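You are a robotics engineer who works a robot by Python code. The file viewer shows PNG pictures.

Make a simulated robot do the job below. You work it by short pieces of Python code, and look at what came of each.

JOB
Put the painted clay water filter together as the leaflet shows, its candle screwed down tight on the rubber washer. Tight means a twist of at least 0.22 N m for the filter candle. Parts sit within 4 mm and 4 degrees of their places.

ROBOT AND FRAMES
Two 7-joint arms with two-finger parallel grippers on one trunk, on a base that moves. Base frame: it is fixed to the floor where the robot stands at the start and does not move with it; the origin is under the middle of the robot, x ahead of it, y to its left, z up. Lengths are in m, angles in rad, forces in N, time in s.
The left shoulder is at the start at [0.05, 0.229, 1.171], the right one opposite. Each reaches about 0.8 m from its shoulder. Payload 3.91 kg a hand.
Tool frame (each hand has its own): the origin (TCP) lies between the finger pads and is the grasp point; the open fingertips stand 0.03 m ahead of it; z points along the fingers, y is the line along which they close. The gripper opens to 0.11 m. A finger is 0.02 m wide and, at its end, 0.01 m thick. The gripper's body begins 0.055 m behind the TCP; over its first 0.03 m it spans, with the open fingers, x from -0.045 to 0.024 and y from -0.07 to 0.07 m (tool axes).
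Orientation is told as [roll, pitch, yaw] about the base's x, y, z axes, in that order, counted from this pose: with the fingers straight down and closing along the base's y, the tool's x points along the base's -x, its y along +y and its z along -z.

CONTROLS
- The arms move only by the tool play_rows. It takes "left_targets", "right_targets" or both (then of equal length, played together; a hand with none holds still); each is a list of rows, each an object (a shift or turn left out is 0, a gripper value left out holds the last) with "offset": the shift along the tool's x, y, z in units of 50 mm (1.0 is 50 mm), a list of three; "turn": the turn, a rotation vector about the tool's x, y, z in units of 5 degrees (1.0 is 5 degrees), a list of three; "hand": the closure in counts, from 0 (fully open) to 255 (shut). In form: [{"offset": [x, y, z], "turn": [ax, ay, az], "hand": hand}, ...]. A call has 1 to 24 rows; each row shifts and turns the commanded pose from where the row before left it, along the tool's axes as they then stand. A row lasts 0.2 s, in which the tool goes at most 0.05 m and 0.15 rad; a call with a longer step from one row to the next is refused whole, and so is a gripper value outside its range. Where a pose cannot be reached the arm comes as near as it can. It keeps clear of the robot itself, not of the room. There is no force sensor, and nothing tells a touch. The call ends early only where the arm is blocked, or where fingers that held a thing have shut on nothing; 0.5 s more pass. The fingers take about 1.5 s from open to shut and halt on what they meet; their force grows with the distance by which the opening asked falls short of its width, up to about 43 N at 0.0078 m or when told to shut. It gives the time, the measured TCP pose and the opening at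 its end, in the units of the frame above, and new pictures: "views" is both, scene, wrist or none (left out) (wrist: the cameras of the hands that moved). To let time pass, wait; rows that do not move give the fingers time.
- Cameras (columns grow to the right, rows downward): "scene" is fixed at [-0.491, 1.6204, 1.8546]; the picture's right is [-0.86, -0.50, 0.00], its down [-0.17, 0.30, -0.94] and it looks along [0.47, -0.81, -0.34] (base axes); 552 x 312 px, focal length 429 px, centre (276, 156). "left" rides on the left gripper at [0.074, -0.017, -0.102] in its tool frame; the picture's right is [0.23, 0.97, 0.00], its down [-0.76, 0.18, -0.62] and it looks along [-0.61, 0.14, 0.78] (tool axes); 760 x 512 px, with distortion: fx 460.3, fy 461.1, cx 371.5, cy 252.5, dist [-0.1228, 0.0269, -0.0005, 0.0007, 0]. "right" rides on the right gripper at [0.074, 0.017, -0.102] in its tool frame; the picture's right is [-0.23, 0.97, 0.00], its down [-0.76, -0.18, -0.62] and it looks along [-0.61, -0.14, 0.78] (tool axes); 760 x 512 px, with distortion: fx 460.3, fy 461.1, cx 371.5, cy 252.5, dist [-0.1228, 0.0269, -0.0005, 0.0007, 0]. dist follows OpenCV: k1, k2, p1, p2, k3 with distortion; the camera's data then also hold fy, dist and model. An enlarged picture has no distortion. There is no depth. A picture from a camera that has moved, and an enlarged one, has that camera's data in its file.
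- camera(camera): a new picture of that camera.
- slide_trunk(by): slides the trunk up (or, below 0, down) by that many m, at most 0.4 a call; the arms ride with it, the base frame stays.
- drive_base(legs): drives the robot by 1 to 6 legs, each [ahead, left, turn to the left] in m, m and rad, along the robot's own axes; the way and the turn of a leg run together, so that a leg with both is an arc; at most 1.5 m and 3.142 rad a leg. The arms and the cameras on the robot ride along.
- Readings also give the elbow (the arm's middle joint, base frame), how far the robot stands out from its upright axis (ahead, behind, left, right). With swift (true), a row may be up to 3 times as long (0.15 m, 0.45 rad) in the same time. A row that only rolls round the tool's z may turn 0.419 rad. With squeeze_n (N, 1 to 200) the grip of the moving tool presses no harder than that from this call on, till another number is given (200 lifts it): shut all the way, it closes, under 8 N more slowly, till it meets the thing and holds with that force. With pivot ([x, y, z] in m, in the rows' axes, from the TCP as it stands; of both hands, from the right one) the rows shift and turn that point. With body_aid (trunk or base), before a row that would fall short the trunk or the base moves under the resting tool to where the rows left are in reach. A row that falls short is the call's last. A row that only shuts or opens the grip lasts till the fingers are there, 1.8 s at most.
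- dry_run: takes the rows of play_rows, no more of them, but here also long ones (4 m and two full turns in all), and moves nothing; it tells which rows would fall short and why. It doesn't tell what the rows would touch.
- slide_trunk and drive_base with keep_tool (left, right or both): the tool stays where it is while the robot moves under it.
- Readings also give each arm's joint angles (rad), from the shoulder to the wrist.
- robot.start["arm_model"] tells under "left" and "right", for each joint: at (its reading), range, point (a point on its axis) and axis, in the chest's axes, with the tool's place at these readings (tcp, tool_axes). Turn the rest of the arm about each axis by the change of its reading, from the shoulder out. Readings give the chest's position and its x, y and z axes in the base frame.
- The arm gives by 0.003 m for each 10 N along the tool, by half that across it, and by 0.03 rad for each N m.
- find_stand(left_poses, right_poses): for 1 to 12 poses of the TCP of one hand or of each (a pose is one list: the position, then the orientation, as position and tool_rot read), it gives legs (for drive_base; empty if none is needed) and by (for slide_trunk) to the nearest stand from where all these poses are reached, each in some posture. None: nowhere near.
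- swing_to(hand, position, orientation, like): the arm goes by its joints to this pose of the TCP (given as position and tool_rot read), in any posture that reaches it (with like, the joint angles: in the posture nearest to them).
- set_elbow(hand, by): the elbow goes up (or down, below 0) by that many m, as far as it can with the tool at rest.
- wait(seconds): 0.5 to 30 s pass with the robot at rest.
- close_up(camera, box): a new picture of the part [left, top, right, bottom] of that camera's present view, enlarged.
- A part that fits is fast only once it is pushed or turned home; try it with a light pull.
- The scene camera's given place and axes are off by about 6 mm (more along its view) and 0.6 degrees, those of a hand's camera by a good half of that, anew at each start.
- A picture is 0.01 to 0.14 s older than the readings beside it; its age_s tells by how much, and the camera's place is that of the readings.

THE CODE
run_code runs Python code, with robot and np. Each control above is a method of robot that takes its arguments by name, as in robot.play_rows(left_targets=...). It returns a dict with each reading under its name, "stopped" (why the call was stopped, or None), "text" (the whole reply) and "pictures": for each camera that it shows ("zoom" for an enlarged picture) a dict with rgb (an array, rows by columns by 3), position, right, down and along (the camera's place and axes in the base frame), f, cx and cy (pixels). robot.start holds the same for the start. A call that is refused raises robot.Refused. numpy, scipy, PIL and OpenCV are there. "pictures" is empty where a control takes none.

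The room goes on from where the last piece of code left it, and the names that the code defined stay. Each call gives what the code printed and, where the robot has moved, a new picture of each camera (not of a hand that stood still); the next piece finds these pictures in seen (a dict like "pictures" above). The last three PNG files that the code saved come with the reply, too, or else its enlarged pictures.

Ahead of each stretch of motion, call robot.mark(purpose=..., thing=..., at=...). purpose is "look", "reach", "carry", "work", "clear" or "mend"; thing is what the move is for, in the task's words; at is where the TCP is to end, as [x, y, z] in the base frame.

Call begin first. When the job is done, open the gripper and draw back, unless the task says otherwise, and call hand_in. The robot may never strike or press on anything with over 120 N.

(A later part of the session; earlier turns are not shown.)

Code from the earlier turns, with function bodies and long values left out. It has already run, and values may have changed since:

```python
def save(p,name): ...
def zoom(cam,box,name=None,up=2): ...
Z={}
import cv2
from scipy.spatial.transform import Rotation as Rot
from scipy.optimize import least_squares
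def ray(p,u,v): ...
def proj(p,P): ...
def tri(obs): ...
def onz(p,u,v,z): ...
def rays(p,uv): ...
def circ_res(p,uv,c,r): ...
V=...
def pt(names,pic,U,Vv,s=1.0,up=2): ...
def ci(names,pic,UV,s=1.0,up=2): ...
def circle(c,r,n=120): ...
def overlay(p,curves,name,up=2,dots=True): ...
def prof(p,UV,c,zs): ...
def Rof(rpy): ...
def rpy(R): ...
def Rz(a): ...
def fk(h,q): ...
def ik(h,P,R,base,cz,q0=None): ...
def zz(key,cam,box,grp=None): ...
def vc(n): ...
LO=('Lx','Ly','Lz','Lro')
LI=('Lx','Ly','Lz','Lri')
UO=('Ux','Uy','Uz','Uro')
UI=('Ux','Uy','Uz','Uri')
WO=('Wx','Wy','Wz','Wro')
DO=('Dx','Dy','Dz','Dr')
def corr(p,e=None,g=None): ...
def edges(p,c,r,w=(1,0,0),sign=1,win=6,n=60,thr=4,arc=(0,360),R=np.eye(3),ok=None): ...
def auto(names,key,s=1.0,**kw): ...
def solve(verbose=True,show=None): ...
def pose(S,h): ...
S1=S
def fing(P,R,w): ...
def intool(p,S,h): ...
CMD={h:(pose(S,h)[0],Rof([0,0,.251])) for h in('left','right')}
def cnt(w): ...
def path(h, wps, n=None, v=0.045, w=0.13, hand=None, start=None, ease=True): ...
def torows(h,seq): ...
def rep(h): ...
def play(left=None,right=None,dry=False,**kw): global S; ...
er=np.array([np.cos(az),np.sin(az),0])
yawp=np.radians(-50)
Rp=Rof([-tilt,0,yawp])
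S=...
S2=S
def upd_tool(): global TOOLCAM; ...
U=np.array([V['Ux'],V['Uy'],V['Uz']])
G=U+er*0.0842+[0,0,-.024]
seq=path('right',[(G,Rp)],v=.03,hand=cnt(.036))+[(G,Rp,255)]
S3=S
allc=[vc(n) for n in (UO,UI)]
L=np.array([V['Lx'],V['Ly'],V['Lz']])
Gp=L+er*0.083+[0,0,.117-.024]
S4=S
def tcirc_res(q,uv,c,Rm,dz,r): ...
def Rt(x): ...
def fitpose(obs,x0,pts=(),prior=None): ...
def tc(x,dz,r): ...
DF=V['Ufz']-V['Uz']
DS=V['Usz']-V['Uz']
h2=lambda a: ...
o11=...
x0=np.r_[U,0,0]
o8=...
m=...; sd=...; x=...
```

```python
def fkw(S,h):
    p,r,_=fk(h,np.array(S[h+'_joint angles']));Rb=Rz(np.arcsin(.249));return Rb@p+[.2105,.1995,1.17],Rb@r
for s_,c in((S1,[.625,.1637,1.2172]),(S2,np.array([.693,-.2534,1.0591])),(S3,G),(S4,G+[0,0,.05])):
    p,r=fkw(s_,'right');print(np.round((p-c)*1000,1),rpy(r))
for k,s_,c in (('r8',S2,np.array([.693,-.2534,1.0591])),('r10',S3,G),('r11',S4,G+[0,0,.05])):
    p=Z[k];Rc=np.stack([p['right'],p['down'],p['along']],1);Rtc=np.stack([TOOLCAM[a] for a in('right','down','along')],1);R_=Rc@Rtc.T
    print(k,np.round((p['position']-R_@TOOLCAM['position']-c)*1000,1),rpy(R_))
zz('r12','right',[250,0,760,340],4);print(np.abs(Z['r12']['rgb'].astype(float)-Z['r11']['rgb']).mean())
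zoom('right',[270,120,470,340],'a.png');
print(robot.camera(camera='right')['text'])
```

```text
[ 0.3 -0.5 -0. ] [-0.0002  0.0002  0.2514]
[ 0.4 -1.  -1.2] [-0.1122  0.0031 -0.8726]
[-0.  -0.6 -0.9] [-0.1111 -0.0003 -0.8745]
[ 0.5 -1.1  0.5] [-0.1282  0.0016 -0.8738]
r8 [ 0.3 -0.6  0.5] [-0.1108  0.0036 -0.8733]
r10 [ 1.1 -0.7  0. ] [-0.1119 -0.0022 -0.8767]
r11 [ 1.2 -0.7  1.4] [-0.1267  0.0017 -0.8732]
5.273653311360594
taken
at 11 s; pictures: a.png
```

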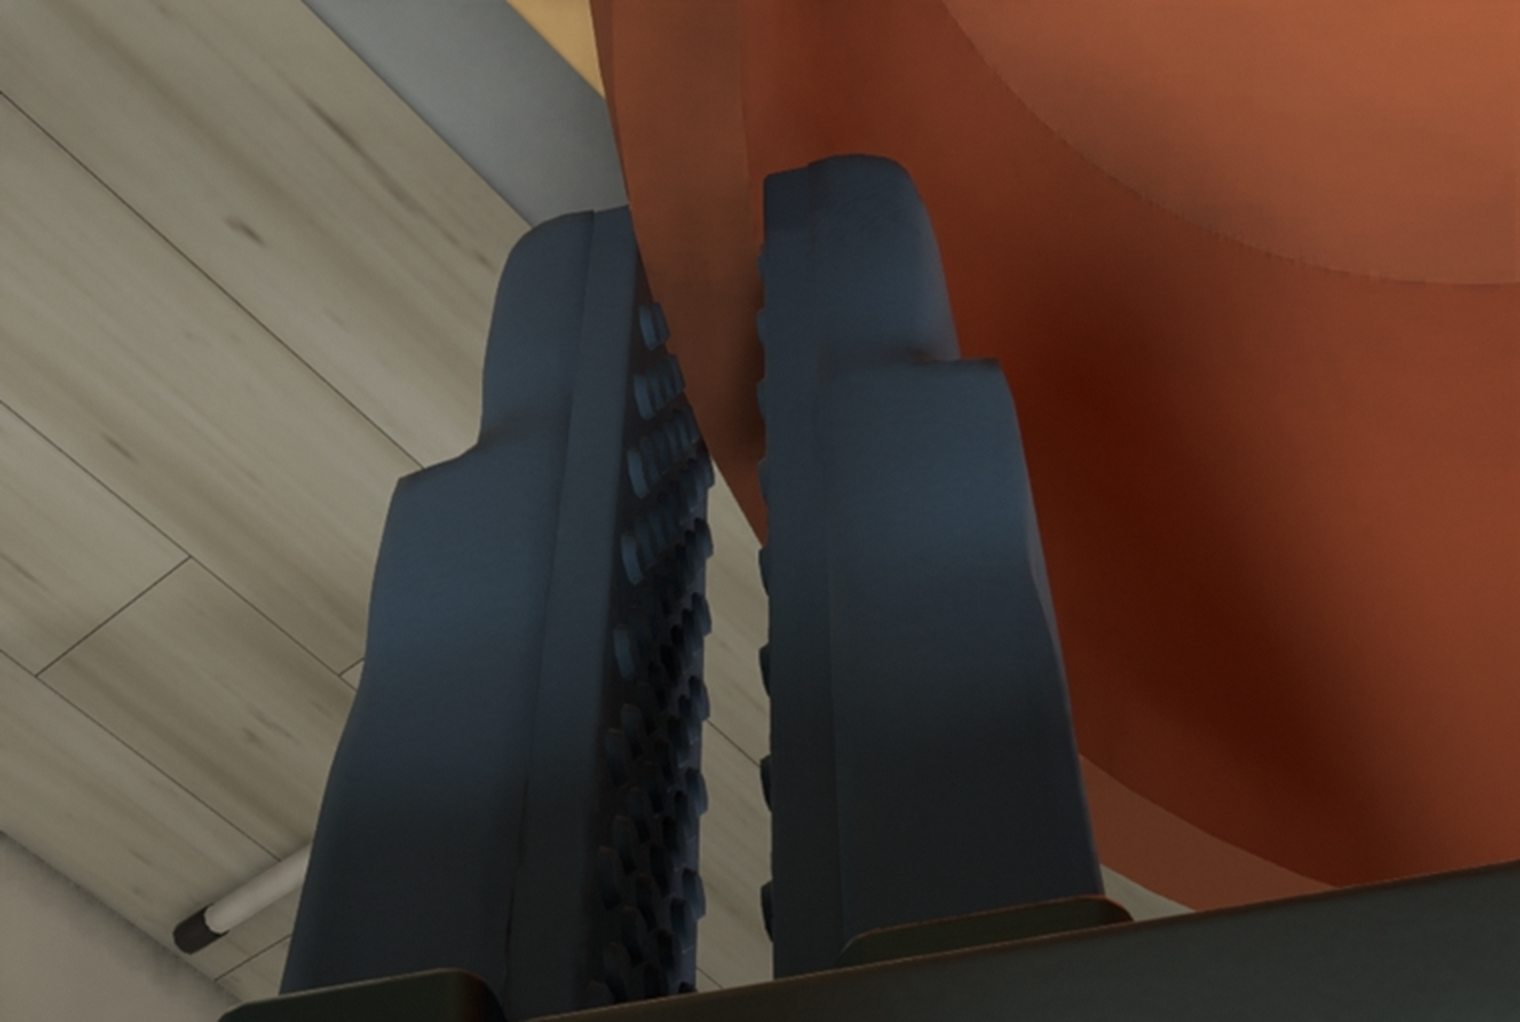

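```python
def stubc(p):
    im=p['rgb'].astype(float);m=(im[...,2]>0.8*np.percentile(im[...,2],99.9))&(im[...,2]>0.7*im[...,0])&(im[...,0]>im[...,2])
    n,lab,st,ce=cv2.connectedComponentsWithStats(m.astype(np.uint8));i=1+np.argmax(st[1:,4]);return ce[i]+.5,st[i,4]
print(stubc(Z['r10']),stubc(Z['r11']),stubc(Z['r12']))
U2=np.array([.7365,-.2111,V['Uz']]);G2=U2+er*0.0838+[0,0,-.026]
robot.mark(purpose='mend',thing='upper pot',at=G2.tolist())
P=CMD['right'][0];Pa=P+er*.0045+[0,0,-.0065]
seq=path('right',[(Pa,Rp)],n=3,hand=255)+[(Pa,Rp,cnt(.032))]
seq+=path('right',[(G2,Rp)],start=(Pa,Rp),v=.025,hand=cnt(.032))+[(G2,Rp,255)]*3
play(right=seq);S5=S
zz('r13','right',[250,0,760,340],5);print(stubc(Z['r13']))
p,r=fkw(S,'right');print(np.round((p-G2)*1000,1),rpy(r))
```

```text
(array([505.0504, 139.4955]), np.int32(2449)) (array([430.9918,  96.1763]), np.int32(1523)) (array([430.9534,  96.1464]), np.int32(1533))
right t 14.3 pos [ 0.6737 -0.265   0.9469] rot [-0.104, 0.003, -0.87] w 0.0091 | err mm [ 1.4 -0.   1. ] mrad [ 8.4 -5.3  2.7] q [1.714, 1.63, -1.817, 1.639, -1.628, 1.564, -2.007] chest z 1.1714
(array([503.5055, 162.5527]), np.int32(2352))
[ 0.4  0.5 -0.5] [-0.1042  0.0029 -0.8699]
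at 14 s; pictures: scene, right, 057_zoom.png
```

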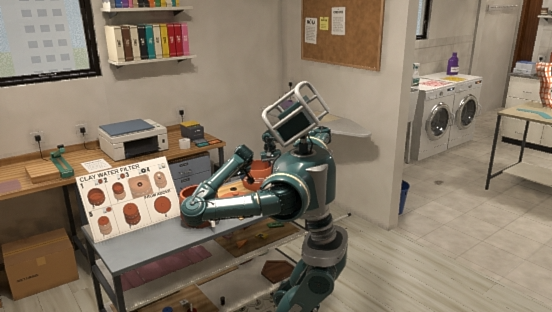

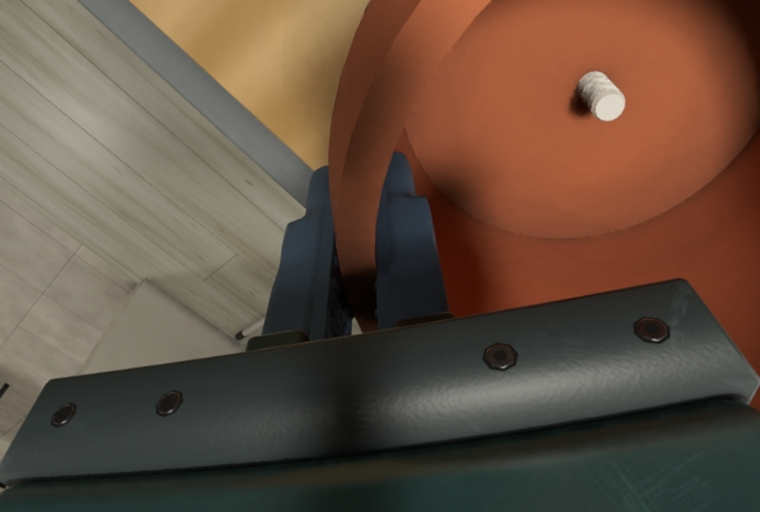

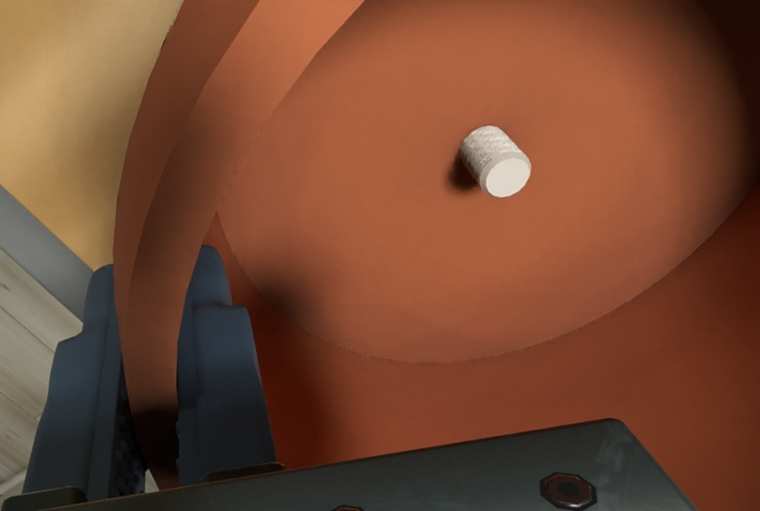

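```python
robot.mark(purpose='carry',thing='upper pot',at=Gp.tolist())
def fitrim(key,x,win=5,its=3,n=60):
    for it in range(its):
        o=[(key,edges(Z[key],x[:3],V['Uro'],w=(1,0,-.7),sign=-1,win=win,R=Rt(x),n=n),0,V['Uro'],.5),(key,edges(Z[key],x[:3],V['Uri'],sign=1,win=win,R=Rt(x),n=n),0,V['Uri'],.5)]
        x,sd,m=fitpose(o,x,prior=[.02]*3+[.1]*2);win=max(3,win*.6)
    return x,sd,m,o
zz('l9','left',[0,0,200,170],5);x5,sd,m,_=fitrim('l9',np.r_[U2,0,0],win=8);print(x5,sd,m)
play(right=path('right',[(G2+[0,0,.010],Rp)],n=4,hand=255));S6=S
zz('r14','right',[250,0,760,340],6);print(stubc(Z['r14']))
p,r=fkw(S,'right');print(np.round((p-CMD['right'][0])*1000,1),rpy(r))
zz('l10','left',[0,0,200,170],6);x6,sd,m,_=fitrim('l10',x5+[0,0,.005,0,0],win=14,its=5);print(x6,sd,m)
overlay(Z['l10'],[tc(x6,0,V['Uro']),tc(x5,0,V['Uro'])],'a.png')
```

```text
[ 0.7357 -0.2096  0.9734 -0.0022  0.0006] [0.0012 0.0017 0.0006 0.001  0.0011] 0.11946187154290741
right t 15.4 pos [ 0.6713 -0.2655  0.9534] rot [-0.141, 0.006, -0.871] w 0.0091 | err mm [-1.  -0.5 -2.5] mrad [-13.1  25.    1.7] q [1.716, 1.614, -1.803, 1.63, -1.637, 1.613, -2.002] chest z 1.1714
(array([502.4324, 162.3824]), np.int32(2380))
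[-0.  -0.3 -3.9] [-0.1398  0.0042 -0.8698]
[ 0.7362 -0.2108  0.9753 -0.023   0.0302] [0.0014 0.0019 0.0007 0.001  0.0011] 0.053766150395365316
at 15 s; pictures: scene, right, a.png
```

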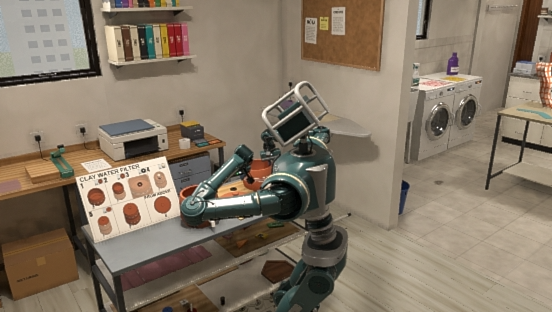

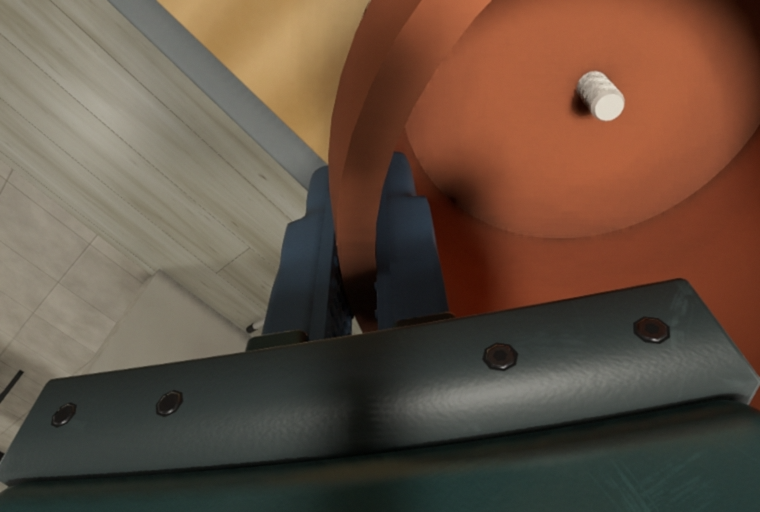

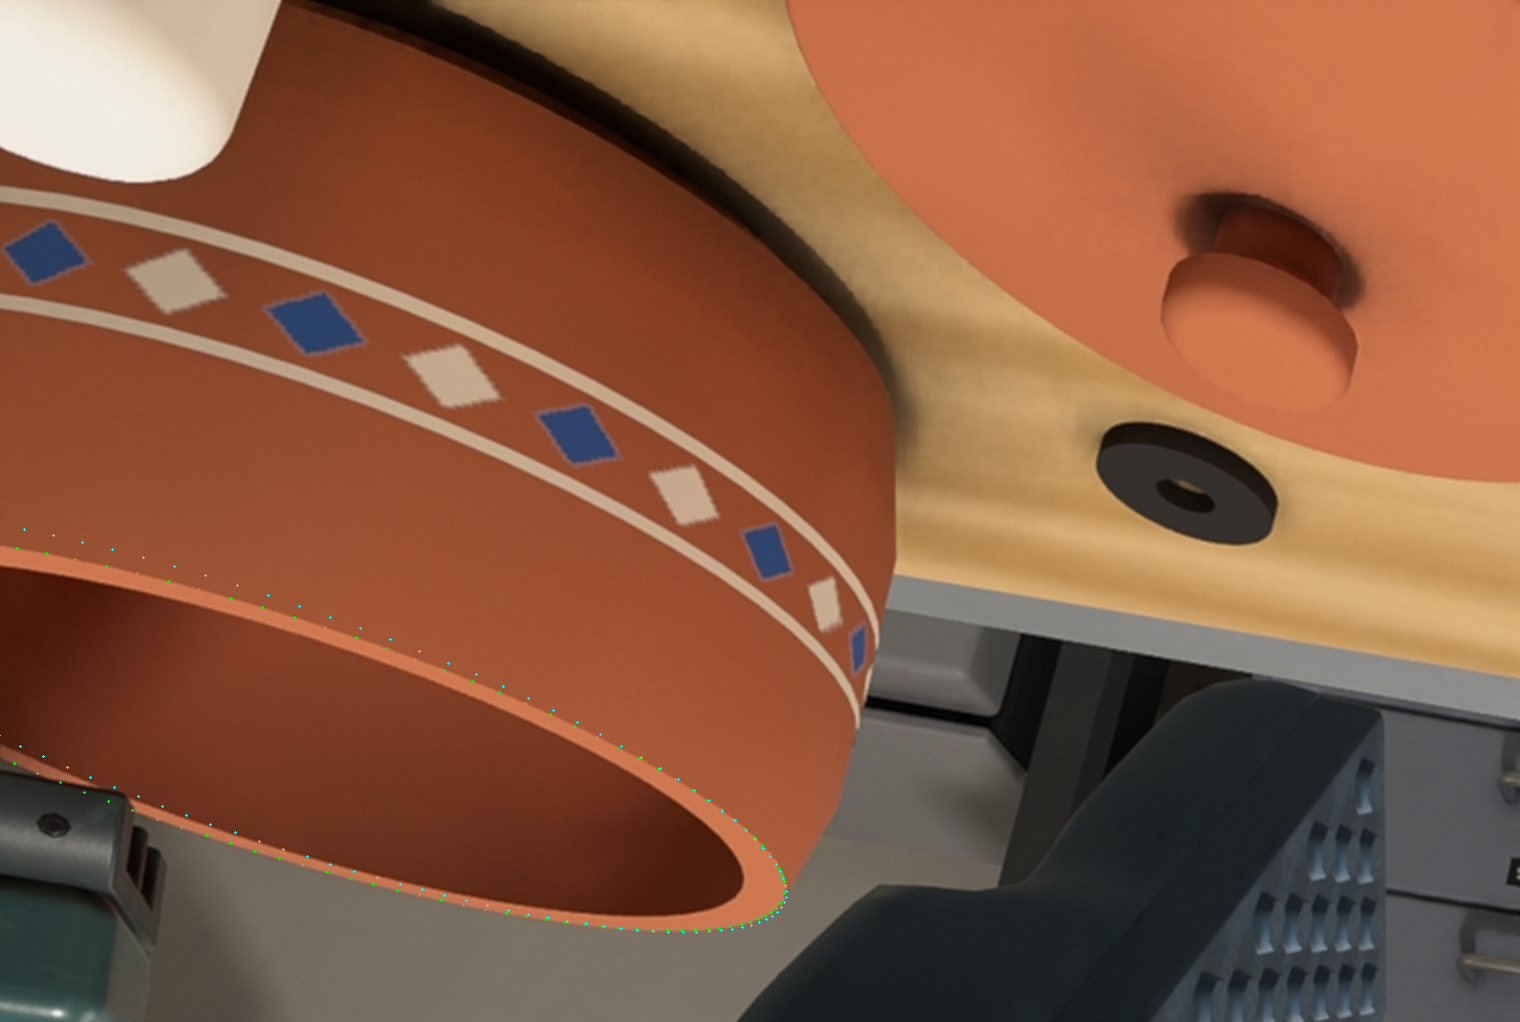

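```python
Rp2=Rot.from_rotvec([.023*.8,-.030*.8,0]).as_matrix()@Rp
play(right=path('right',[(G2+[0,0,.025],Rp2)],n=5,hand=255));S7=S
zz('r15','right',[250,0,760,340],7);print(stubc(Z['r15']))
p,r=fkw(S,'right');print(np.round((p-CMD['right'][0])*1000,1),rpy(r))
zz('l11','left',[0,0,200,190],7);x7,sd,m,_=fitrim('l11',x6+[0,0,.016,.018,-.024],win=14,its=5);print(x7,sd,m)
overlay(Z['l11'],[tc(x7,0,V['Uro']),tc(x5,0,V['Uro'])],'a.png')
```

```text
right t 17.1 pos [ 0.6726 -0.2664  0.971 ] rot [-0.09, -0.003, -0.871] w 0.0091 | err mm [ 0.3 -1.4  0.1] mrad [-5.6  4.1  1.7] q [1.738, 1.649, -1.758, 1.656, -1.628, 1.63, -2.012] chest z 1.1715
(array([502.1621, 162.4315]), np.int32(2320))
[-0.3 -0.5 -0.7] [-0.0891 -0.0049 -0.8702]
[ 0.7339 -0.2098  0.9983  0.0021 -0.0127] [0.0021 0.0027 0.0009 0.0013 0.0013] 0.063677614211095
at 17 s; pictures: scene, right, a.png
```

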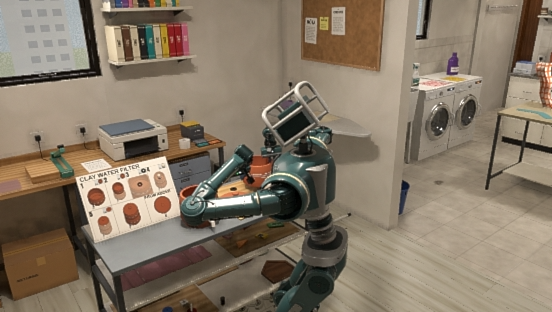

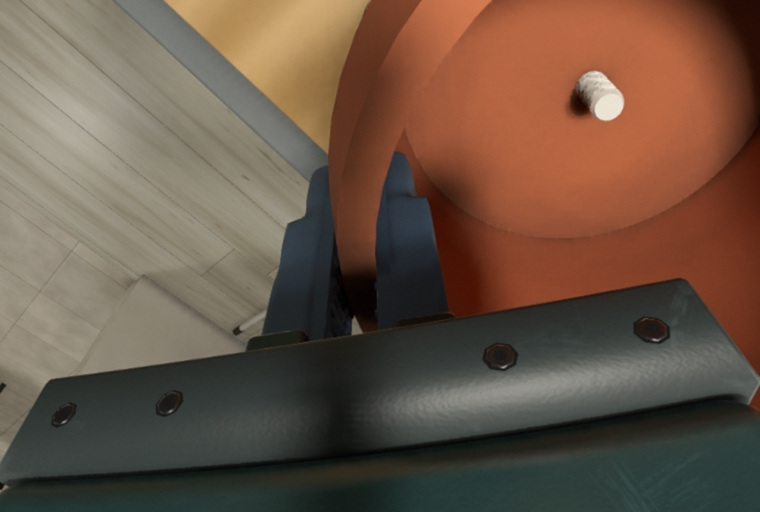

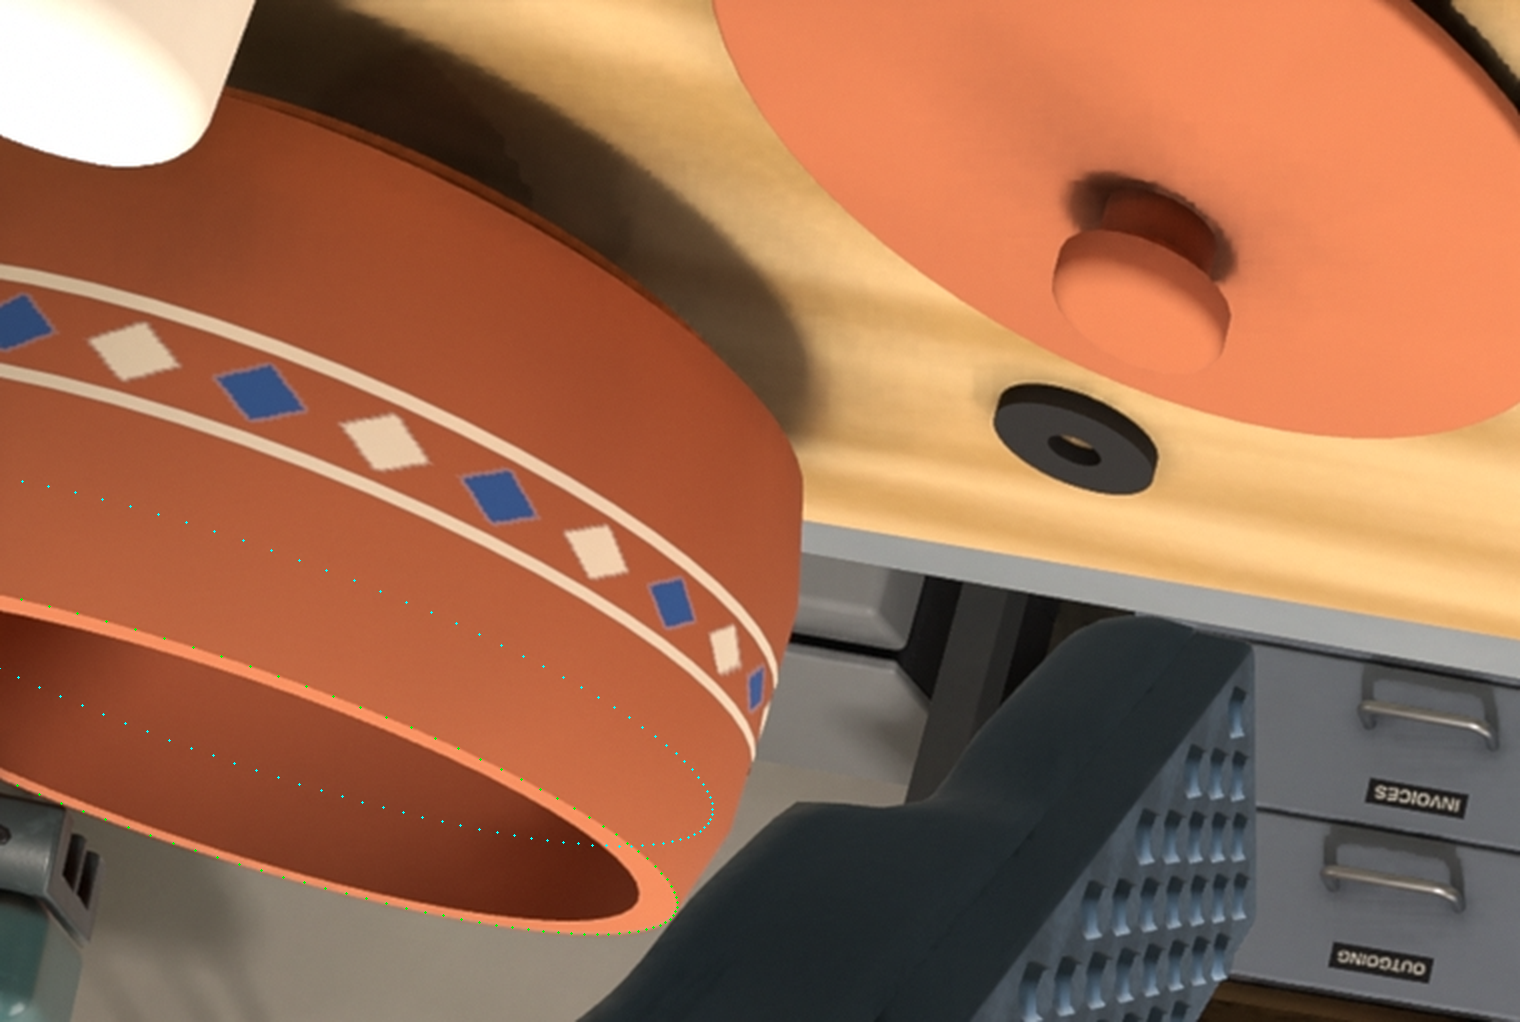

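```python
def smooth(h,wps,n,hand=None,start=None):
    # like path, with a cosine speed profile for a heavy load
    fine=path(h,wps,n=400,ease=False,start=start);k=(1-np.cos(np.pi*np.arange(1,n+1)/n))/2
    return [(fine[i][0],fine[i][1],hand) for i in np.clip(np.round(k*400).astype(int)-1,0,399)]
Rp3=Rof([-.101,.002,yawp]);off=np.array([.065,.0525,.026])
Hp=L+[0,0,.125+.016]-off;print(Hp)
P=CMD['right'][0]
play(right=smooth('right',[(P+[.012,.005,.05],Rp3),(P+[.03,.045,.10],Rp3)],16,hand=255))
zz('r16','right',[250,0,760,340],8);c=stubc(Z['r16'])[0];print(c)
if np.linalg.norm(c-[502.2,162.4])<2:
    P=CMD['right'][0]
    play(right=smooth('right',[([Hp[0],P[1]+.17,Hp[2]+.002],Rp3),(Hp,Rp3)],24,hand=255));S9=S
    zz('r17','right',[250,0,760,340],9);print(stubc(Z['r17']))
    zz('l12','left',[240,40,580,340],9);overlay(Z['l12'],[vc(LO),vc(LI)],'a.png')
    zz('s7','scene',[160,145,240,205]);overlay(Z['s7'],[vc(LO),vc(LO)+[0,0,.141]],'b.png')
```

```text
[0.7023 0.1934 1.1037]
right t 21.4 pos [ 0.7024 -0.221   1.0713] rot [-0.097, 0.003, -0.872] w 0.0091 | err mm [ 0.1 -1.   0.4] mrad [ 3.3 -2.4  0.7] q [1.826, 1.477, -1.566, 1.592, -1.573, 1.922, -1.909] chest z 1.1715
[501.5741 162.0582]
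right t 27.3 pos [0.702  0.1932 1.1058] rot [-0.102, 0.005, -0.87] w 0.0091 | err mm [-0.3 -0.2  2.1] mrad [1.7 2.7 2.7] q [1.848, 0.515, -1.578, 1.518, -1.276, 1.794, -0.988] chest z 1.1722
(array([502.8239, 165.1529]), np.int32(2109))
at 27 s; pictures: scene, right, a.png, b.png
```

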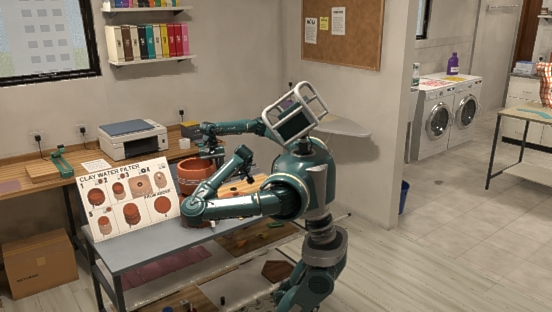

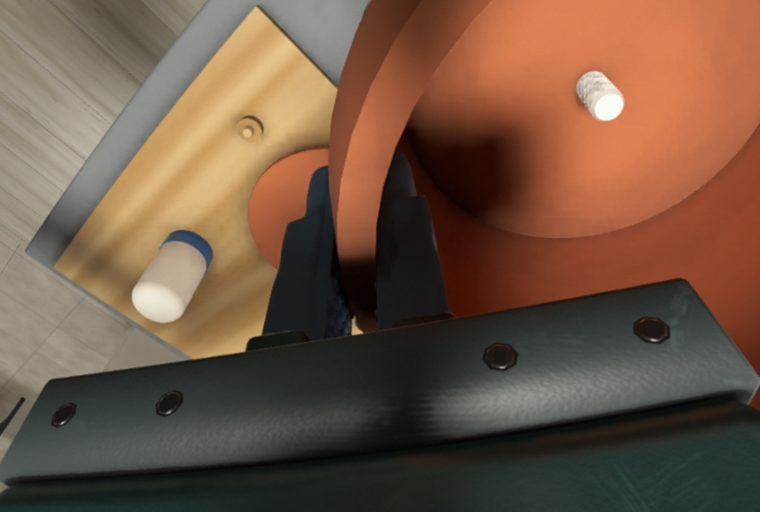

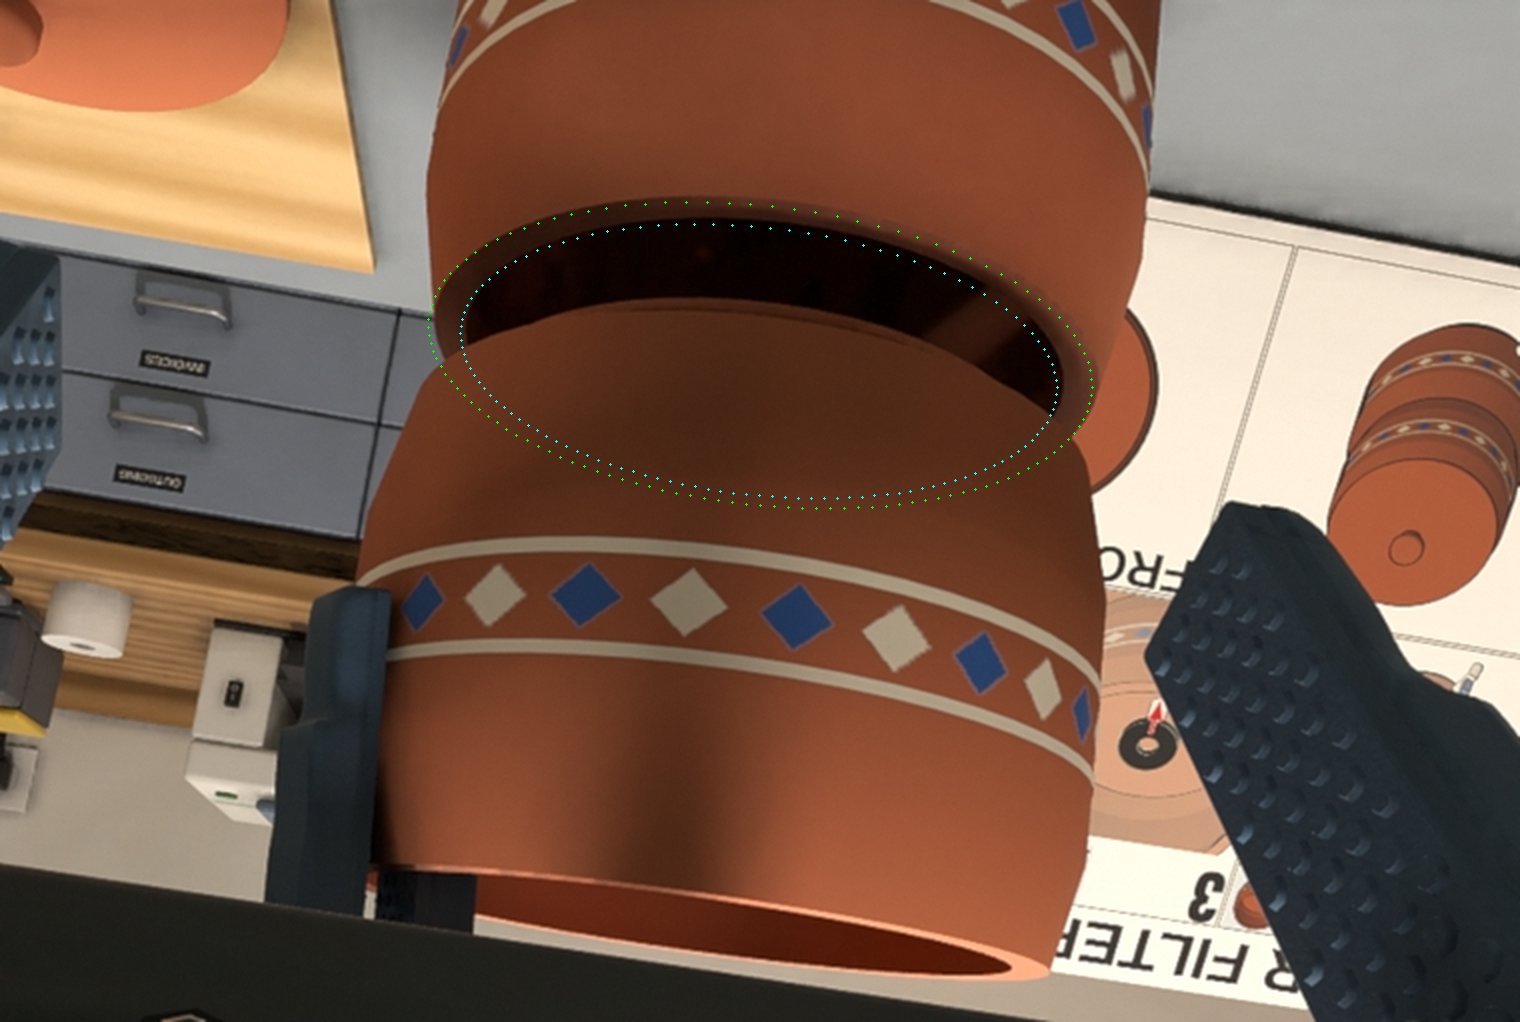

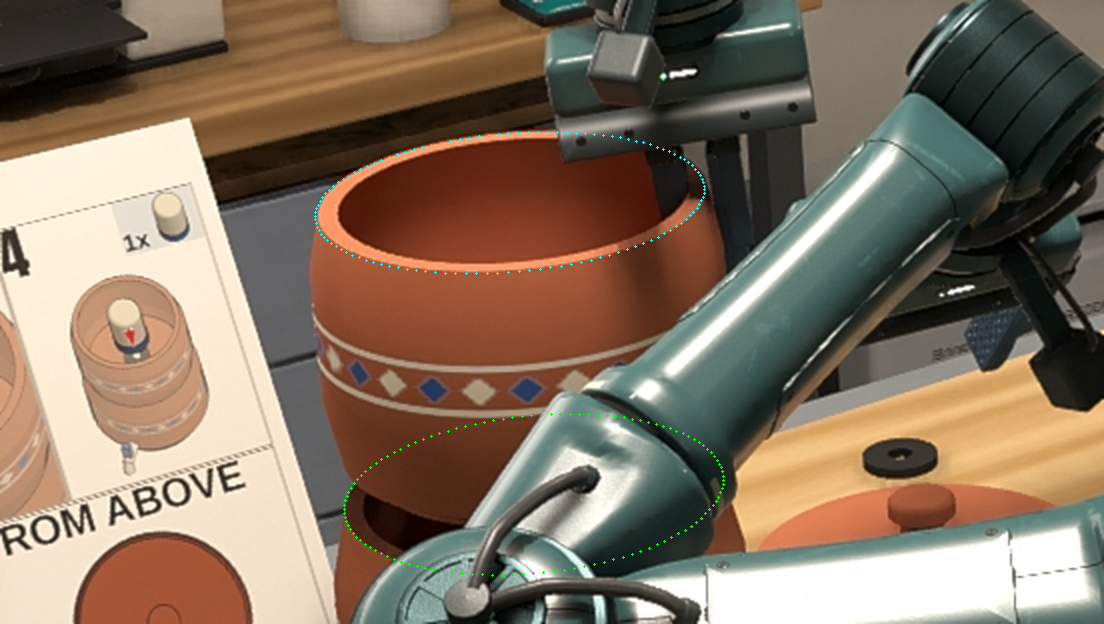

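```python
zz('l13','left',[290,0,560,195],9);zz('l14','left',[90,0,310,130],9);zz('r18','right',[20,0,340,330],9)
print(Z['l12']['position'],Z['l5']['position'],Z['l12']['along'],Z['l5']['along'])
auto(LI,'l13',sign=1,win=8,arc=(75,250),thr=3)
V.update(c4x=.95,c4y=.02)
pt(('c4x','c4y','zb'),'l12',376,273);pt(('c4x','c4y','zb'),'l5',108,621);pt(('c4x','c4y','zb'),'r5',77,906);pt(('c4x','c4y','zb'),'rf1',1437,891,2)
pt(('Wx','Wy','Wz'),'l6',934,471)
for k in('l5','l13'):
    V.setdefault('Lb3z',V['Lb2z']+.0014);V.setdefault('Lb3r',V['Lb2r'])
    auto(('Lx','Ly','Lb3z','Lb3r'),k,w=(0,0,1),sign=1,win=7,arc=(100,230),n=30,thr=3)
solve(show='L')
x=np.r_[L+[0,0,.141],0,0]
for it,win in enumerate((6,4,3,2)):
    o=[('s7',edges(Z['s7'],x[:3],V['Uro'],w=(1,0,-.3),sign=-1,win=min(win,3),R=Rt(x),arc=(-35,170)),0,V['Uro'],.4),('s7',edges(Z['s7'],x[:3],V['Uri'],sign=1,win=min(win,3),R=Rt(x),arc=(-35,170)),0,V['Uri'],.4),
       ('l12',edges(Z['l12'],x[:3],V['Uri'],sign=1,win=win,R=Rt(x),n=120,arc=(-50,200)),0,V['Uri'],.6),('l12',edges(Z['l12'],x[:3],V['Uro'],w=(1,0,-1),sign=-1,win=win,R=Rt(x),n=60,arc=(-40,90)),0,V['Uro'],.6)]
    x,sd,m=fitpose(o,x);print(x,sd,m)
L=np.array([V['Lx'],V['Ly'],V['Lz']]);x9=x
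print('foot rel',x[:3]-Rt(x)[:,2]*.1247-L)
overlay(Z['l12'],[vc(LI),tc(x,0,V['Uri']),tc(x,-.1247,.073),tc(x,-.1167,.082),tc(x,V['Ub1z']-V['Uz'],.09),tc(x,V['Ub2z']-V['Uz'],.09)],'a.png')
overlay(Z['r18'],[vc(DO),vc(('Cx','Cy','zb','Cr')),[[V['pegx'],V['pegy'],V['pegz']],[V['c1x'],V['c1y'],V['zb']]]],'b.png')
```

```text
[0.4143 0.3393 1.1596] [0.4137 0.3382 1.1611] [ 0.9335 -0.2931 -0.2062] [ 0.9338 -0.293  -0.2057]
Lri l13 52 52 [-3.   2.1 -0.5] 0.16
Lb3r l5 30 30 [-1.3  0.3 -1.4] 0.14
Lb3r l13 22 21 [-3.8  2.2 -1.9] 0.15
cost 43.5 1057
{'scene': array([ 0.0004,  0.0053,  0.0086, -0.0071, -0.0155,  0.0062]), 'left': array([-0.0043, -0.0002,  0.0046, -0.0001,  0.002 ,  0.0078]), 'right': array([ 0.0018, -0.0029, -0.0016, -0.0033,  0.005 ,  0.0041])}
[0.0036 0.003  0.0052 0.0012 0.0016 0.0015 0.0012 0.0011 0.0011 0.0015
 0.002  0.0014 0.0003 0.0005 0.0009 0.0018 0.0016 0.001 ]
{'l0': array([ 0.0001, -0.0007, -0.0002,  0.0011,  0.0005,  0.0009]), 'l1': array([ 0.0002,  0.0004,  0.0001, -0.0004,  0.0002, -0.0004]), 'l2': array([-0.    , -0.0004,  0.0002, -0.    ,  0.0004, -0.0001]), 'l9': array([-0.0007,  0.0006,  0.0002, -0.0006, -0.0008,  0.0003]), 'r0': array([ 0.0008, -0.0004, -0.0004, -0.0014,  0.0012,  0.    ]), 'r1': array([ 0.0001,  0.0001, -0.    ,  0.0012,  0.0001, -0.0003]), 'r2': array([ 0.0001,  0.0004,  0.0005, -0.0005, -0.0001,  0.0001])}
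Lb1r=0.0928(0.9), Lb1z=0.9211(1.5), Lb2r=0.0933(1.2), Lb2z=0.9421(1.6), Lb3r=0.0922(0.3), Lb3z=0.9427(1.2), Lri=0.0759(0.2), Lro=0.0841(0.3), Lx=0.7675(1.0), Ly=0.2460(0.9), Lz=0.9885(1.2)
big ('c1x', 'c1y', 'zb') scene None 1.7622095263077577
[0.7662 0.2458 1.1305 0.0019 0.0012] [0.0002 0.0001 0.     0.0007 0.0005] 0.4993043265435572
[0.7662 0.2457 1.1305 0.002  0.0012] [0.0002 0.0001 0.     0.0007 0.0005] 0.5126088701478003
[0.7662 0.2457 1.1305 0.0021 0.0012] [0.0002 0.0001 0.     0.0007 0.0005] 0.4308025439238119
[0.7662 0.2457 1.1304 0.0021 0.0013] [0.0002 0.0001 0.     0.0007 0.0005] 0.4249559901172853
foot rel [-0.0014 -0.      0.0173]
at 27 s; pictures: a.png, b.png
```

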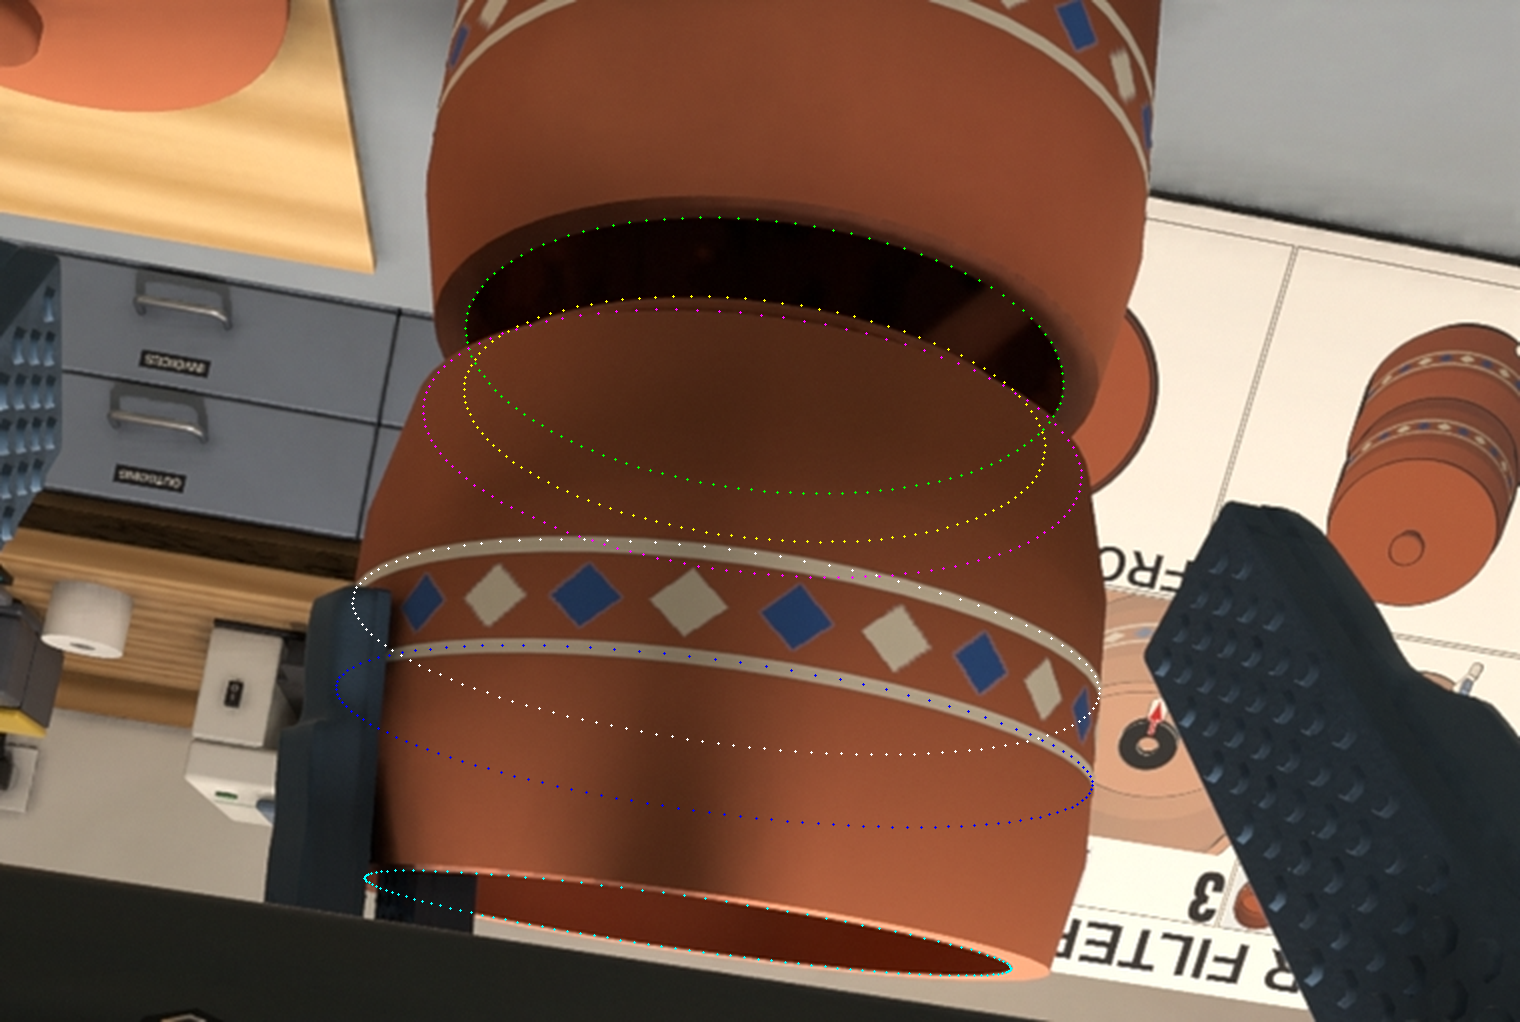

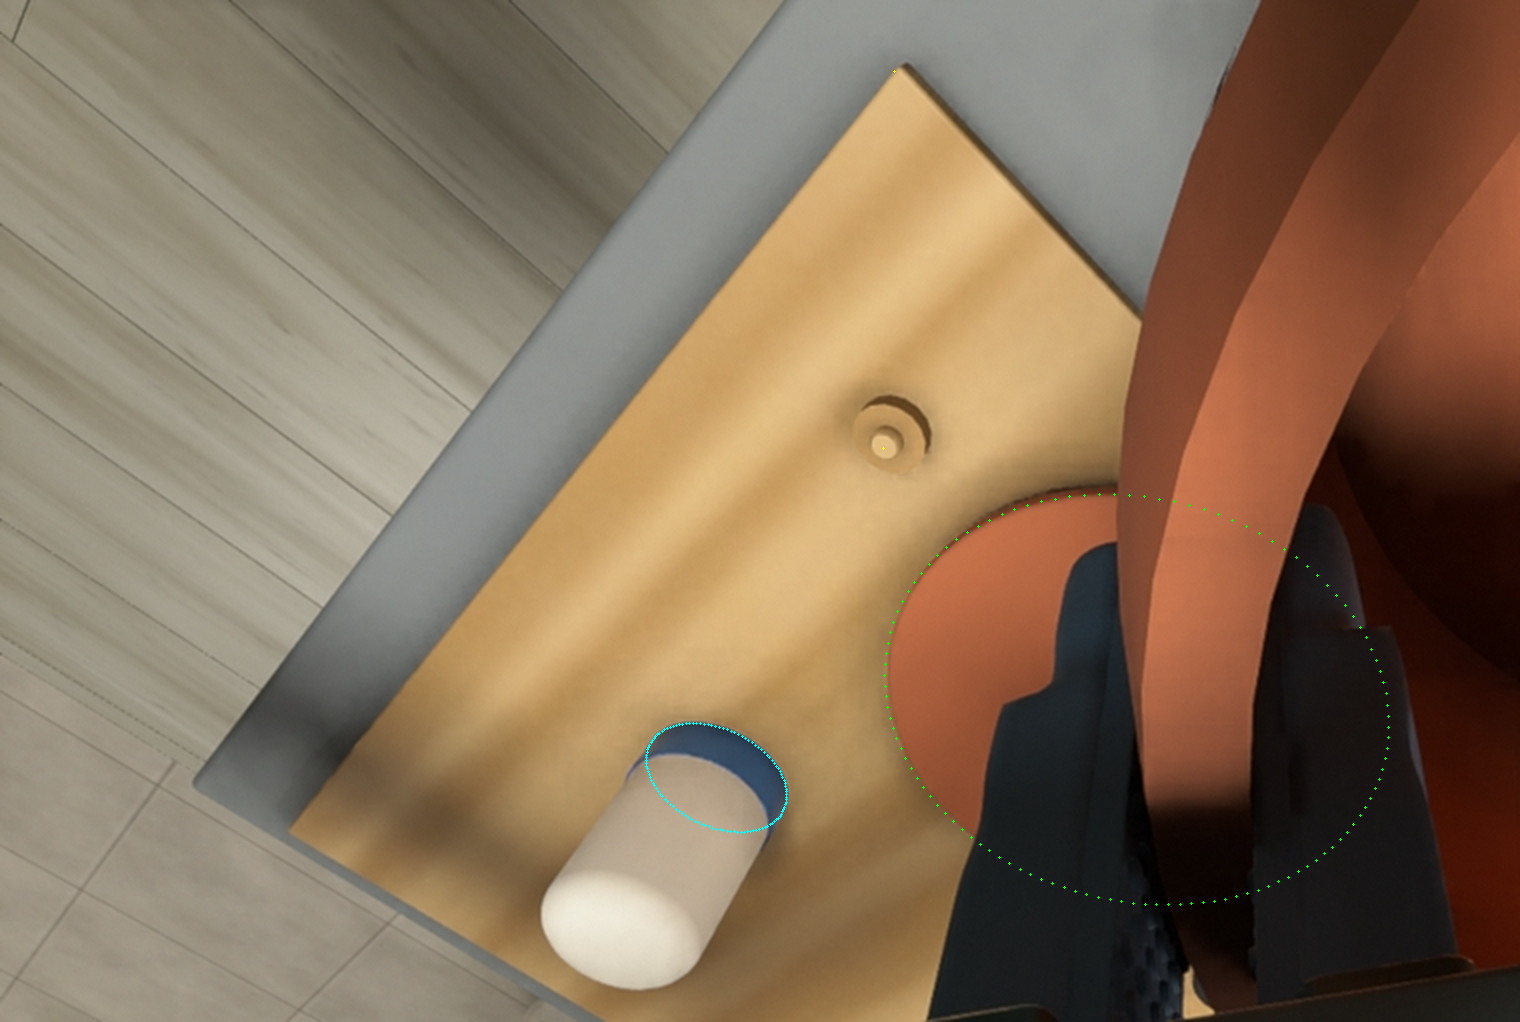

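```python
P=CMD['right'][0]
play(right=smooth('right',[(P+[.0011,0,-.012],Rp3),(P+[.0011,0,-.027],Rp3)],7,hand=255));S10=S
def fit_stack(x,g,arcs=(-35,170)):
    zz('lS','left',[240,40,580,340],g);zz('sS','scene',[160,145,240,205]);Z[f'lS{g}']=Z['lS'];Z[f'sS{g}']=Z['sS']
    align_left(Z['lS'])
    for it,win in enumerate((8,4,3,2)):
        o=[('sS',edges(Z['sS'],x[:3],V['Uro'],w=(1,0,-.3),sign=-1,win=min(win,4),R=Rt(x),arc=arcs),0,V['Uro'],.4),('sS',edges(Z['sS'],x[:3],V['Uri'],sign=1,win=min(win,4),R=Rt(x),arc=arcs),0,V['Uri'],.4),
           ('lS',edges(Z['lS'],x[:3],V['Uri'],sign=1,win=win,R=Rt(x),n=120,arc=(-50,200)),0,V['Uri'],.6),('lS',edges(Z['lS'],x[:3],V['Uro'],w=(1,0,-1),sign=-1,win=win,R=Rt(x),n=60,arc=(-40,90)),0,V['Uro'],.6)]
        x,sd,m=fitpose(o,x)
    print('stack',x,'rel',x[:3]-L,'m',round(m,2));return x
def align_left(p,ref=None):
    # the left hand has not moved: take its calibrated pose and check by the background
    ref=ref or Z['l12']
    g=lambda a:cv2.cvtColor(a['rgb'],cv2.COLOR_RGB2GRAY).astype(np.float32)
    sh=[cv2.phaseCorrelate(g(ref)[b[1]:b[3],b[0]:b[2]],g(p)[b[1]:b[3],b[0]:b[2]])[0] for b in((40,60,168,250),(610,90,758,240))]
    print('bg shift',np.round(sh,2))
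    for k in('position','right','down','along','grp'):p[k]=ref[k]
    s=np.mean(sh,0);p['cx']+=s[0];p['cy']+=s[1]
x10=fit_stack(np.r_[L+[0,0,.1167],0,0],10)
overlay(Z['lS'],[vc(LO),tc(x10,0,V['Uri'])],'a.png')
```

```text
right t 29.3 pos [0.7032 0.1924 1.0785] rot [-0.101, 0.003, -0.874] w 0.0091 | err mm [-0.2 -1.   1.8] mrad [ 0.8  0.6 -1.3] q [1.805, 0.525, -1.597, 1.545, -1.314, 1.749, -0.983] chest z 1.1722
bg shift [[-0.07 -0.  ]
 [-0.19  0.14]]
stack [ 0.768   0.2454  1.1037  0.0005 -0.0007] rel [ 0.0005 -0.0006  0.1152] m 0.42
at 29 s; pictures: scene, right, a.png
```

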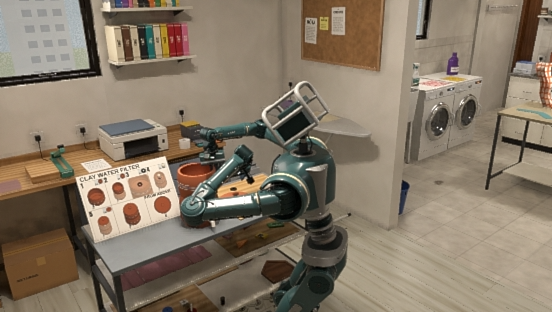

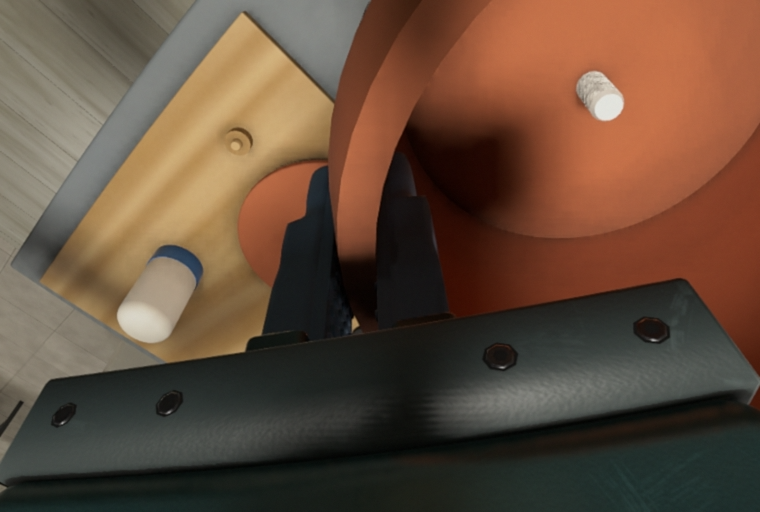

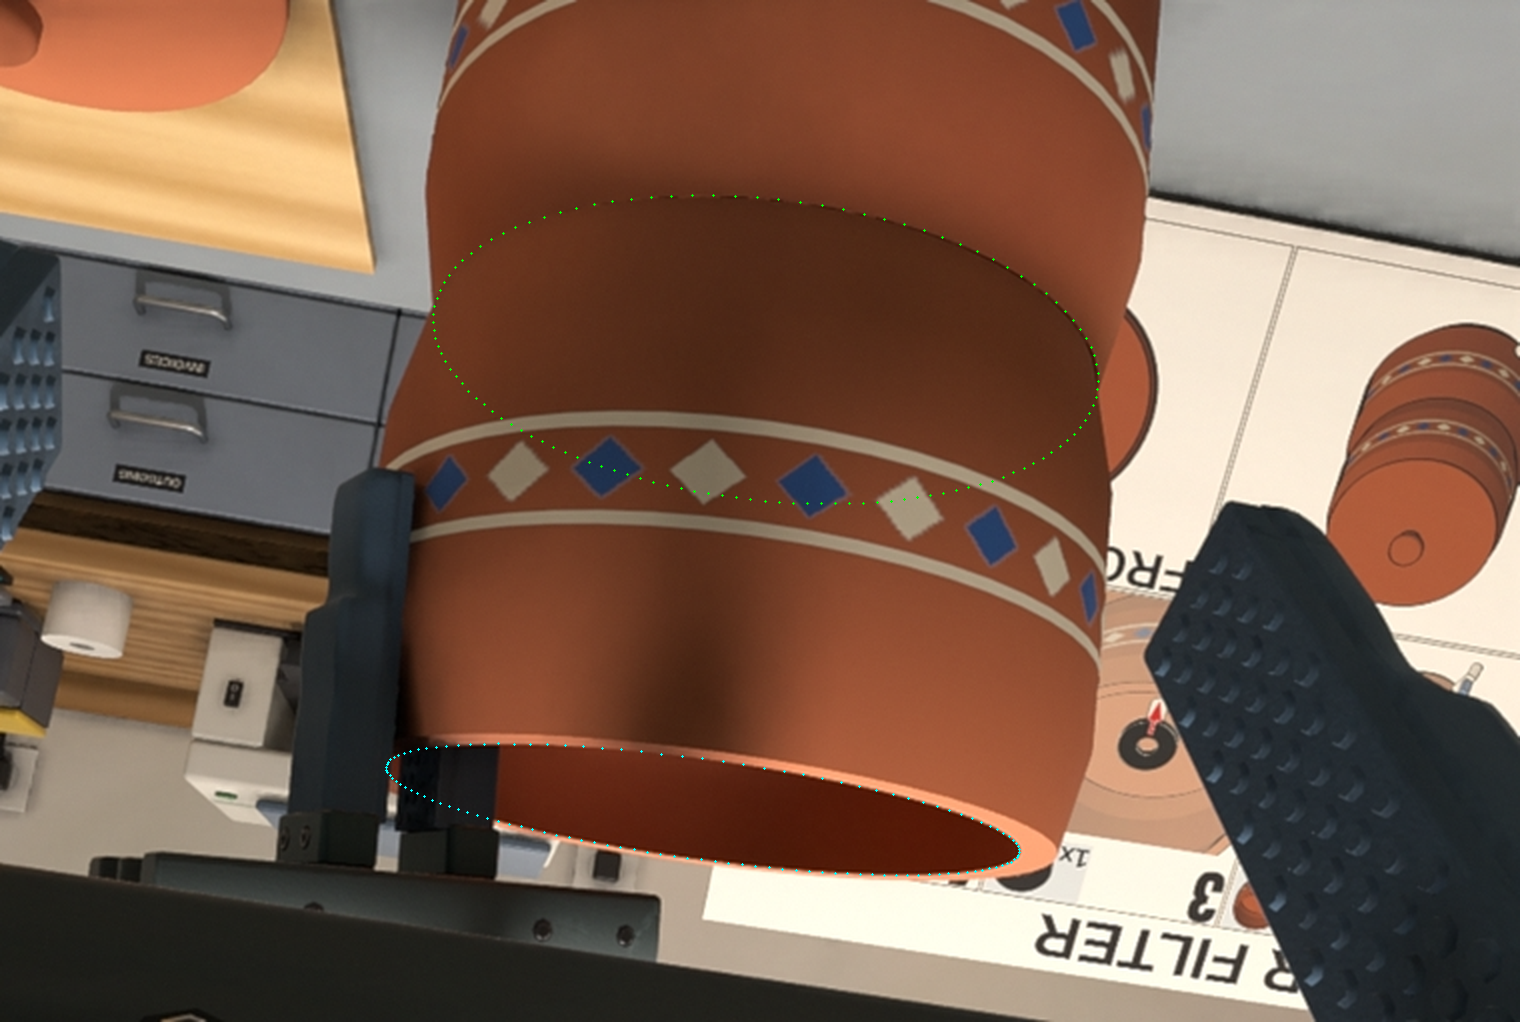

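```python
P=CMD['right'][0]
robot.mark(purpose='work',thing='upper pot, pressed home on the lower pot',at=(P+[0,0,-.0025]).tolist())
play(right=path('right',[(P+[0,.0002,-.0025],Rp3)],n=2,hand=255));S11=S
x11=fit_stack(x10,11)
```

```text
right t 30.0 pos [0.7031 0.1926 1.0784] rot [-0.101, 0.003, -0.873] w 0.0091 | err mm [-0.3 -1.   4.2] mrad [ 0.8  0.6 -0.3] q [1.803, 0.524, -1.597, 1.543, -1.314, 1.749, -0.983] chest z 1.1723
bg shift [[ 0.06 -0.12]
 [ 0.04 -0.12]]
stack [ 0.7678  0.2458  1.1037  0.     -0.0007] rel [ 0.0003 -0.0002  0.1152] m 0.41
at 30 s; pictures: scene, 083_zoom.png, 084_zoom.png
```

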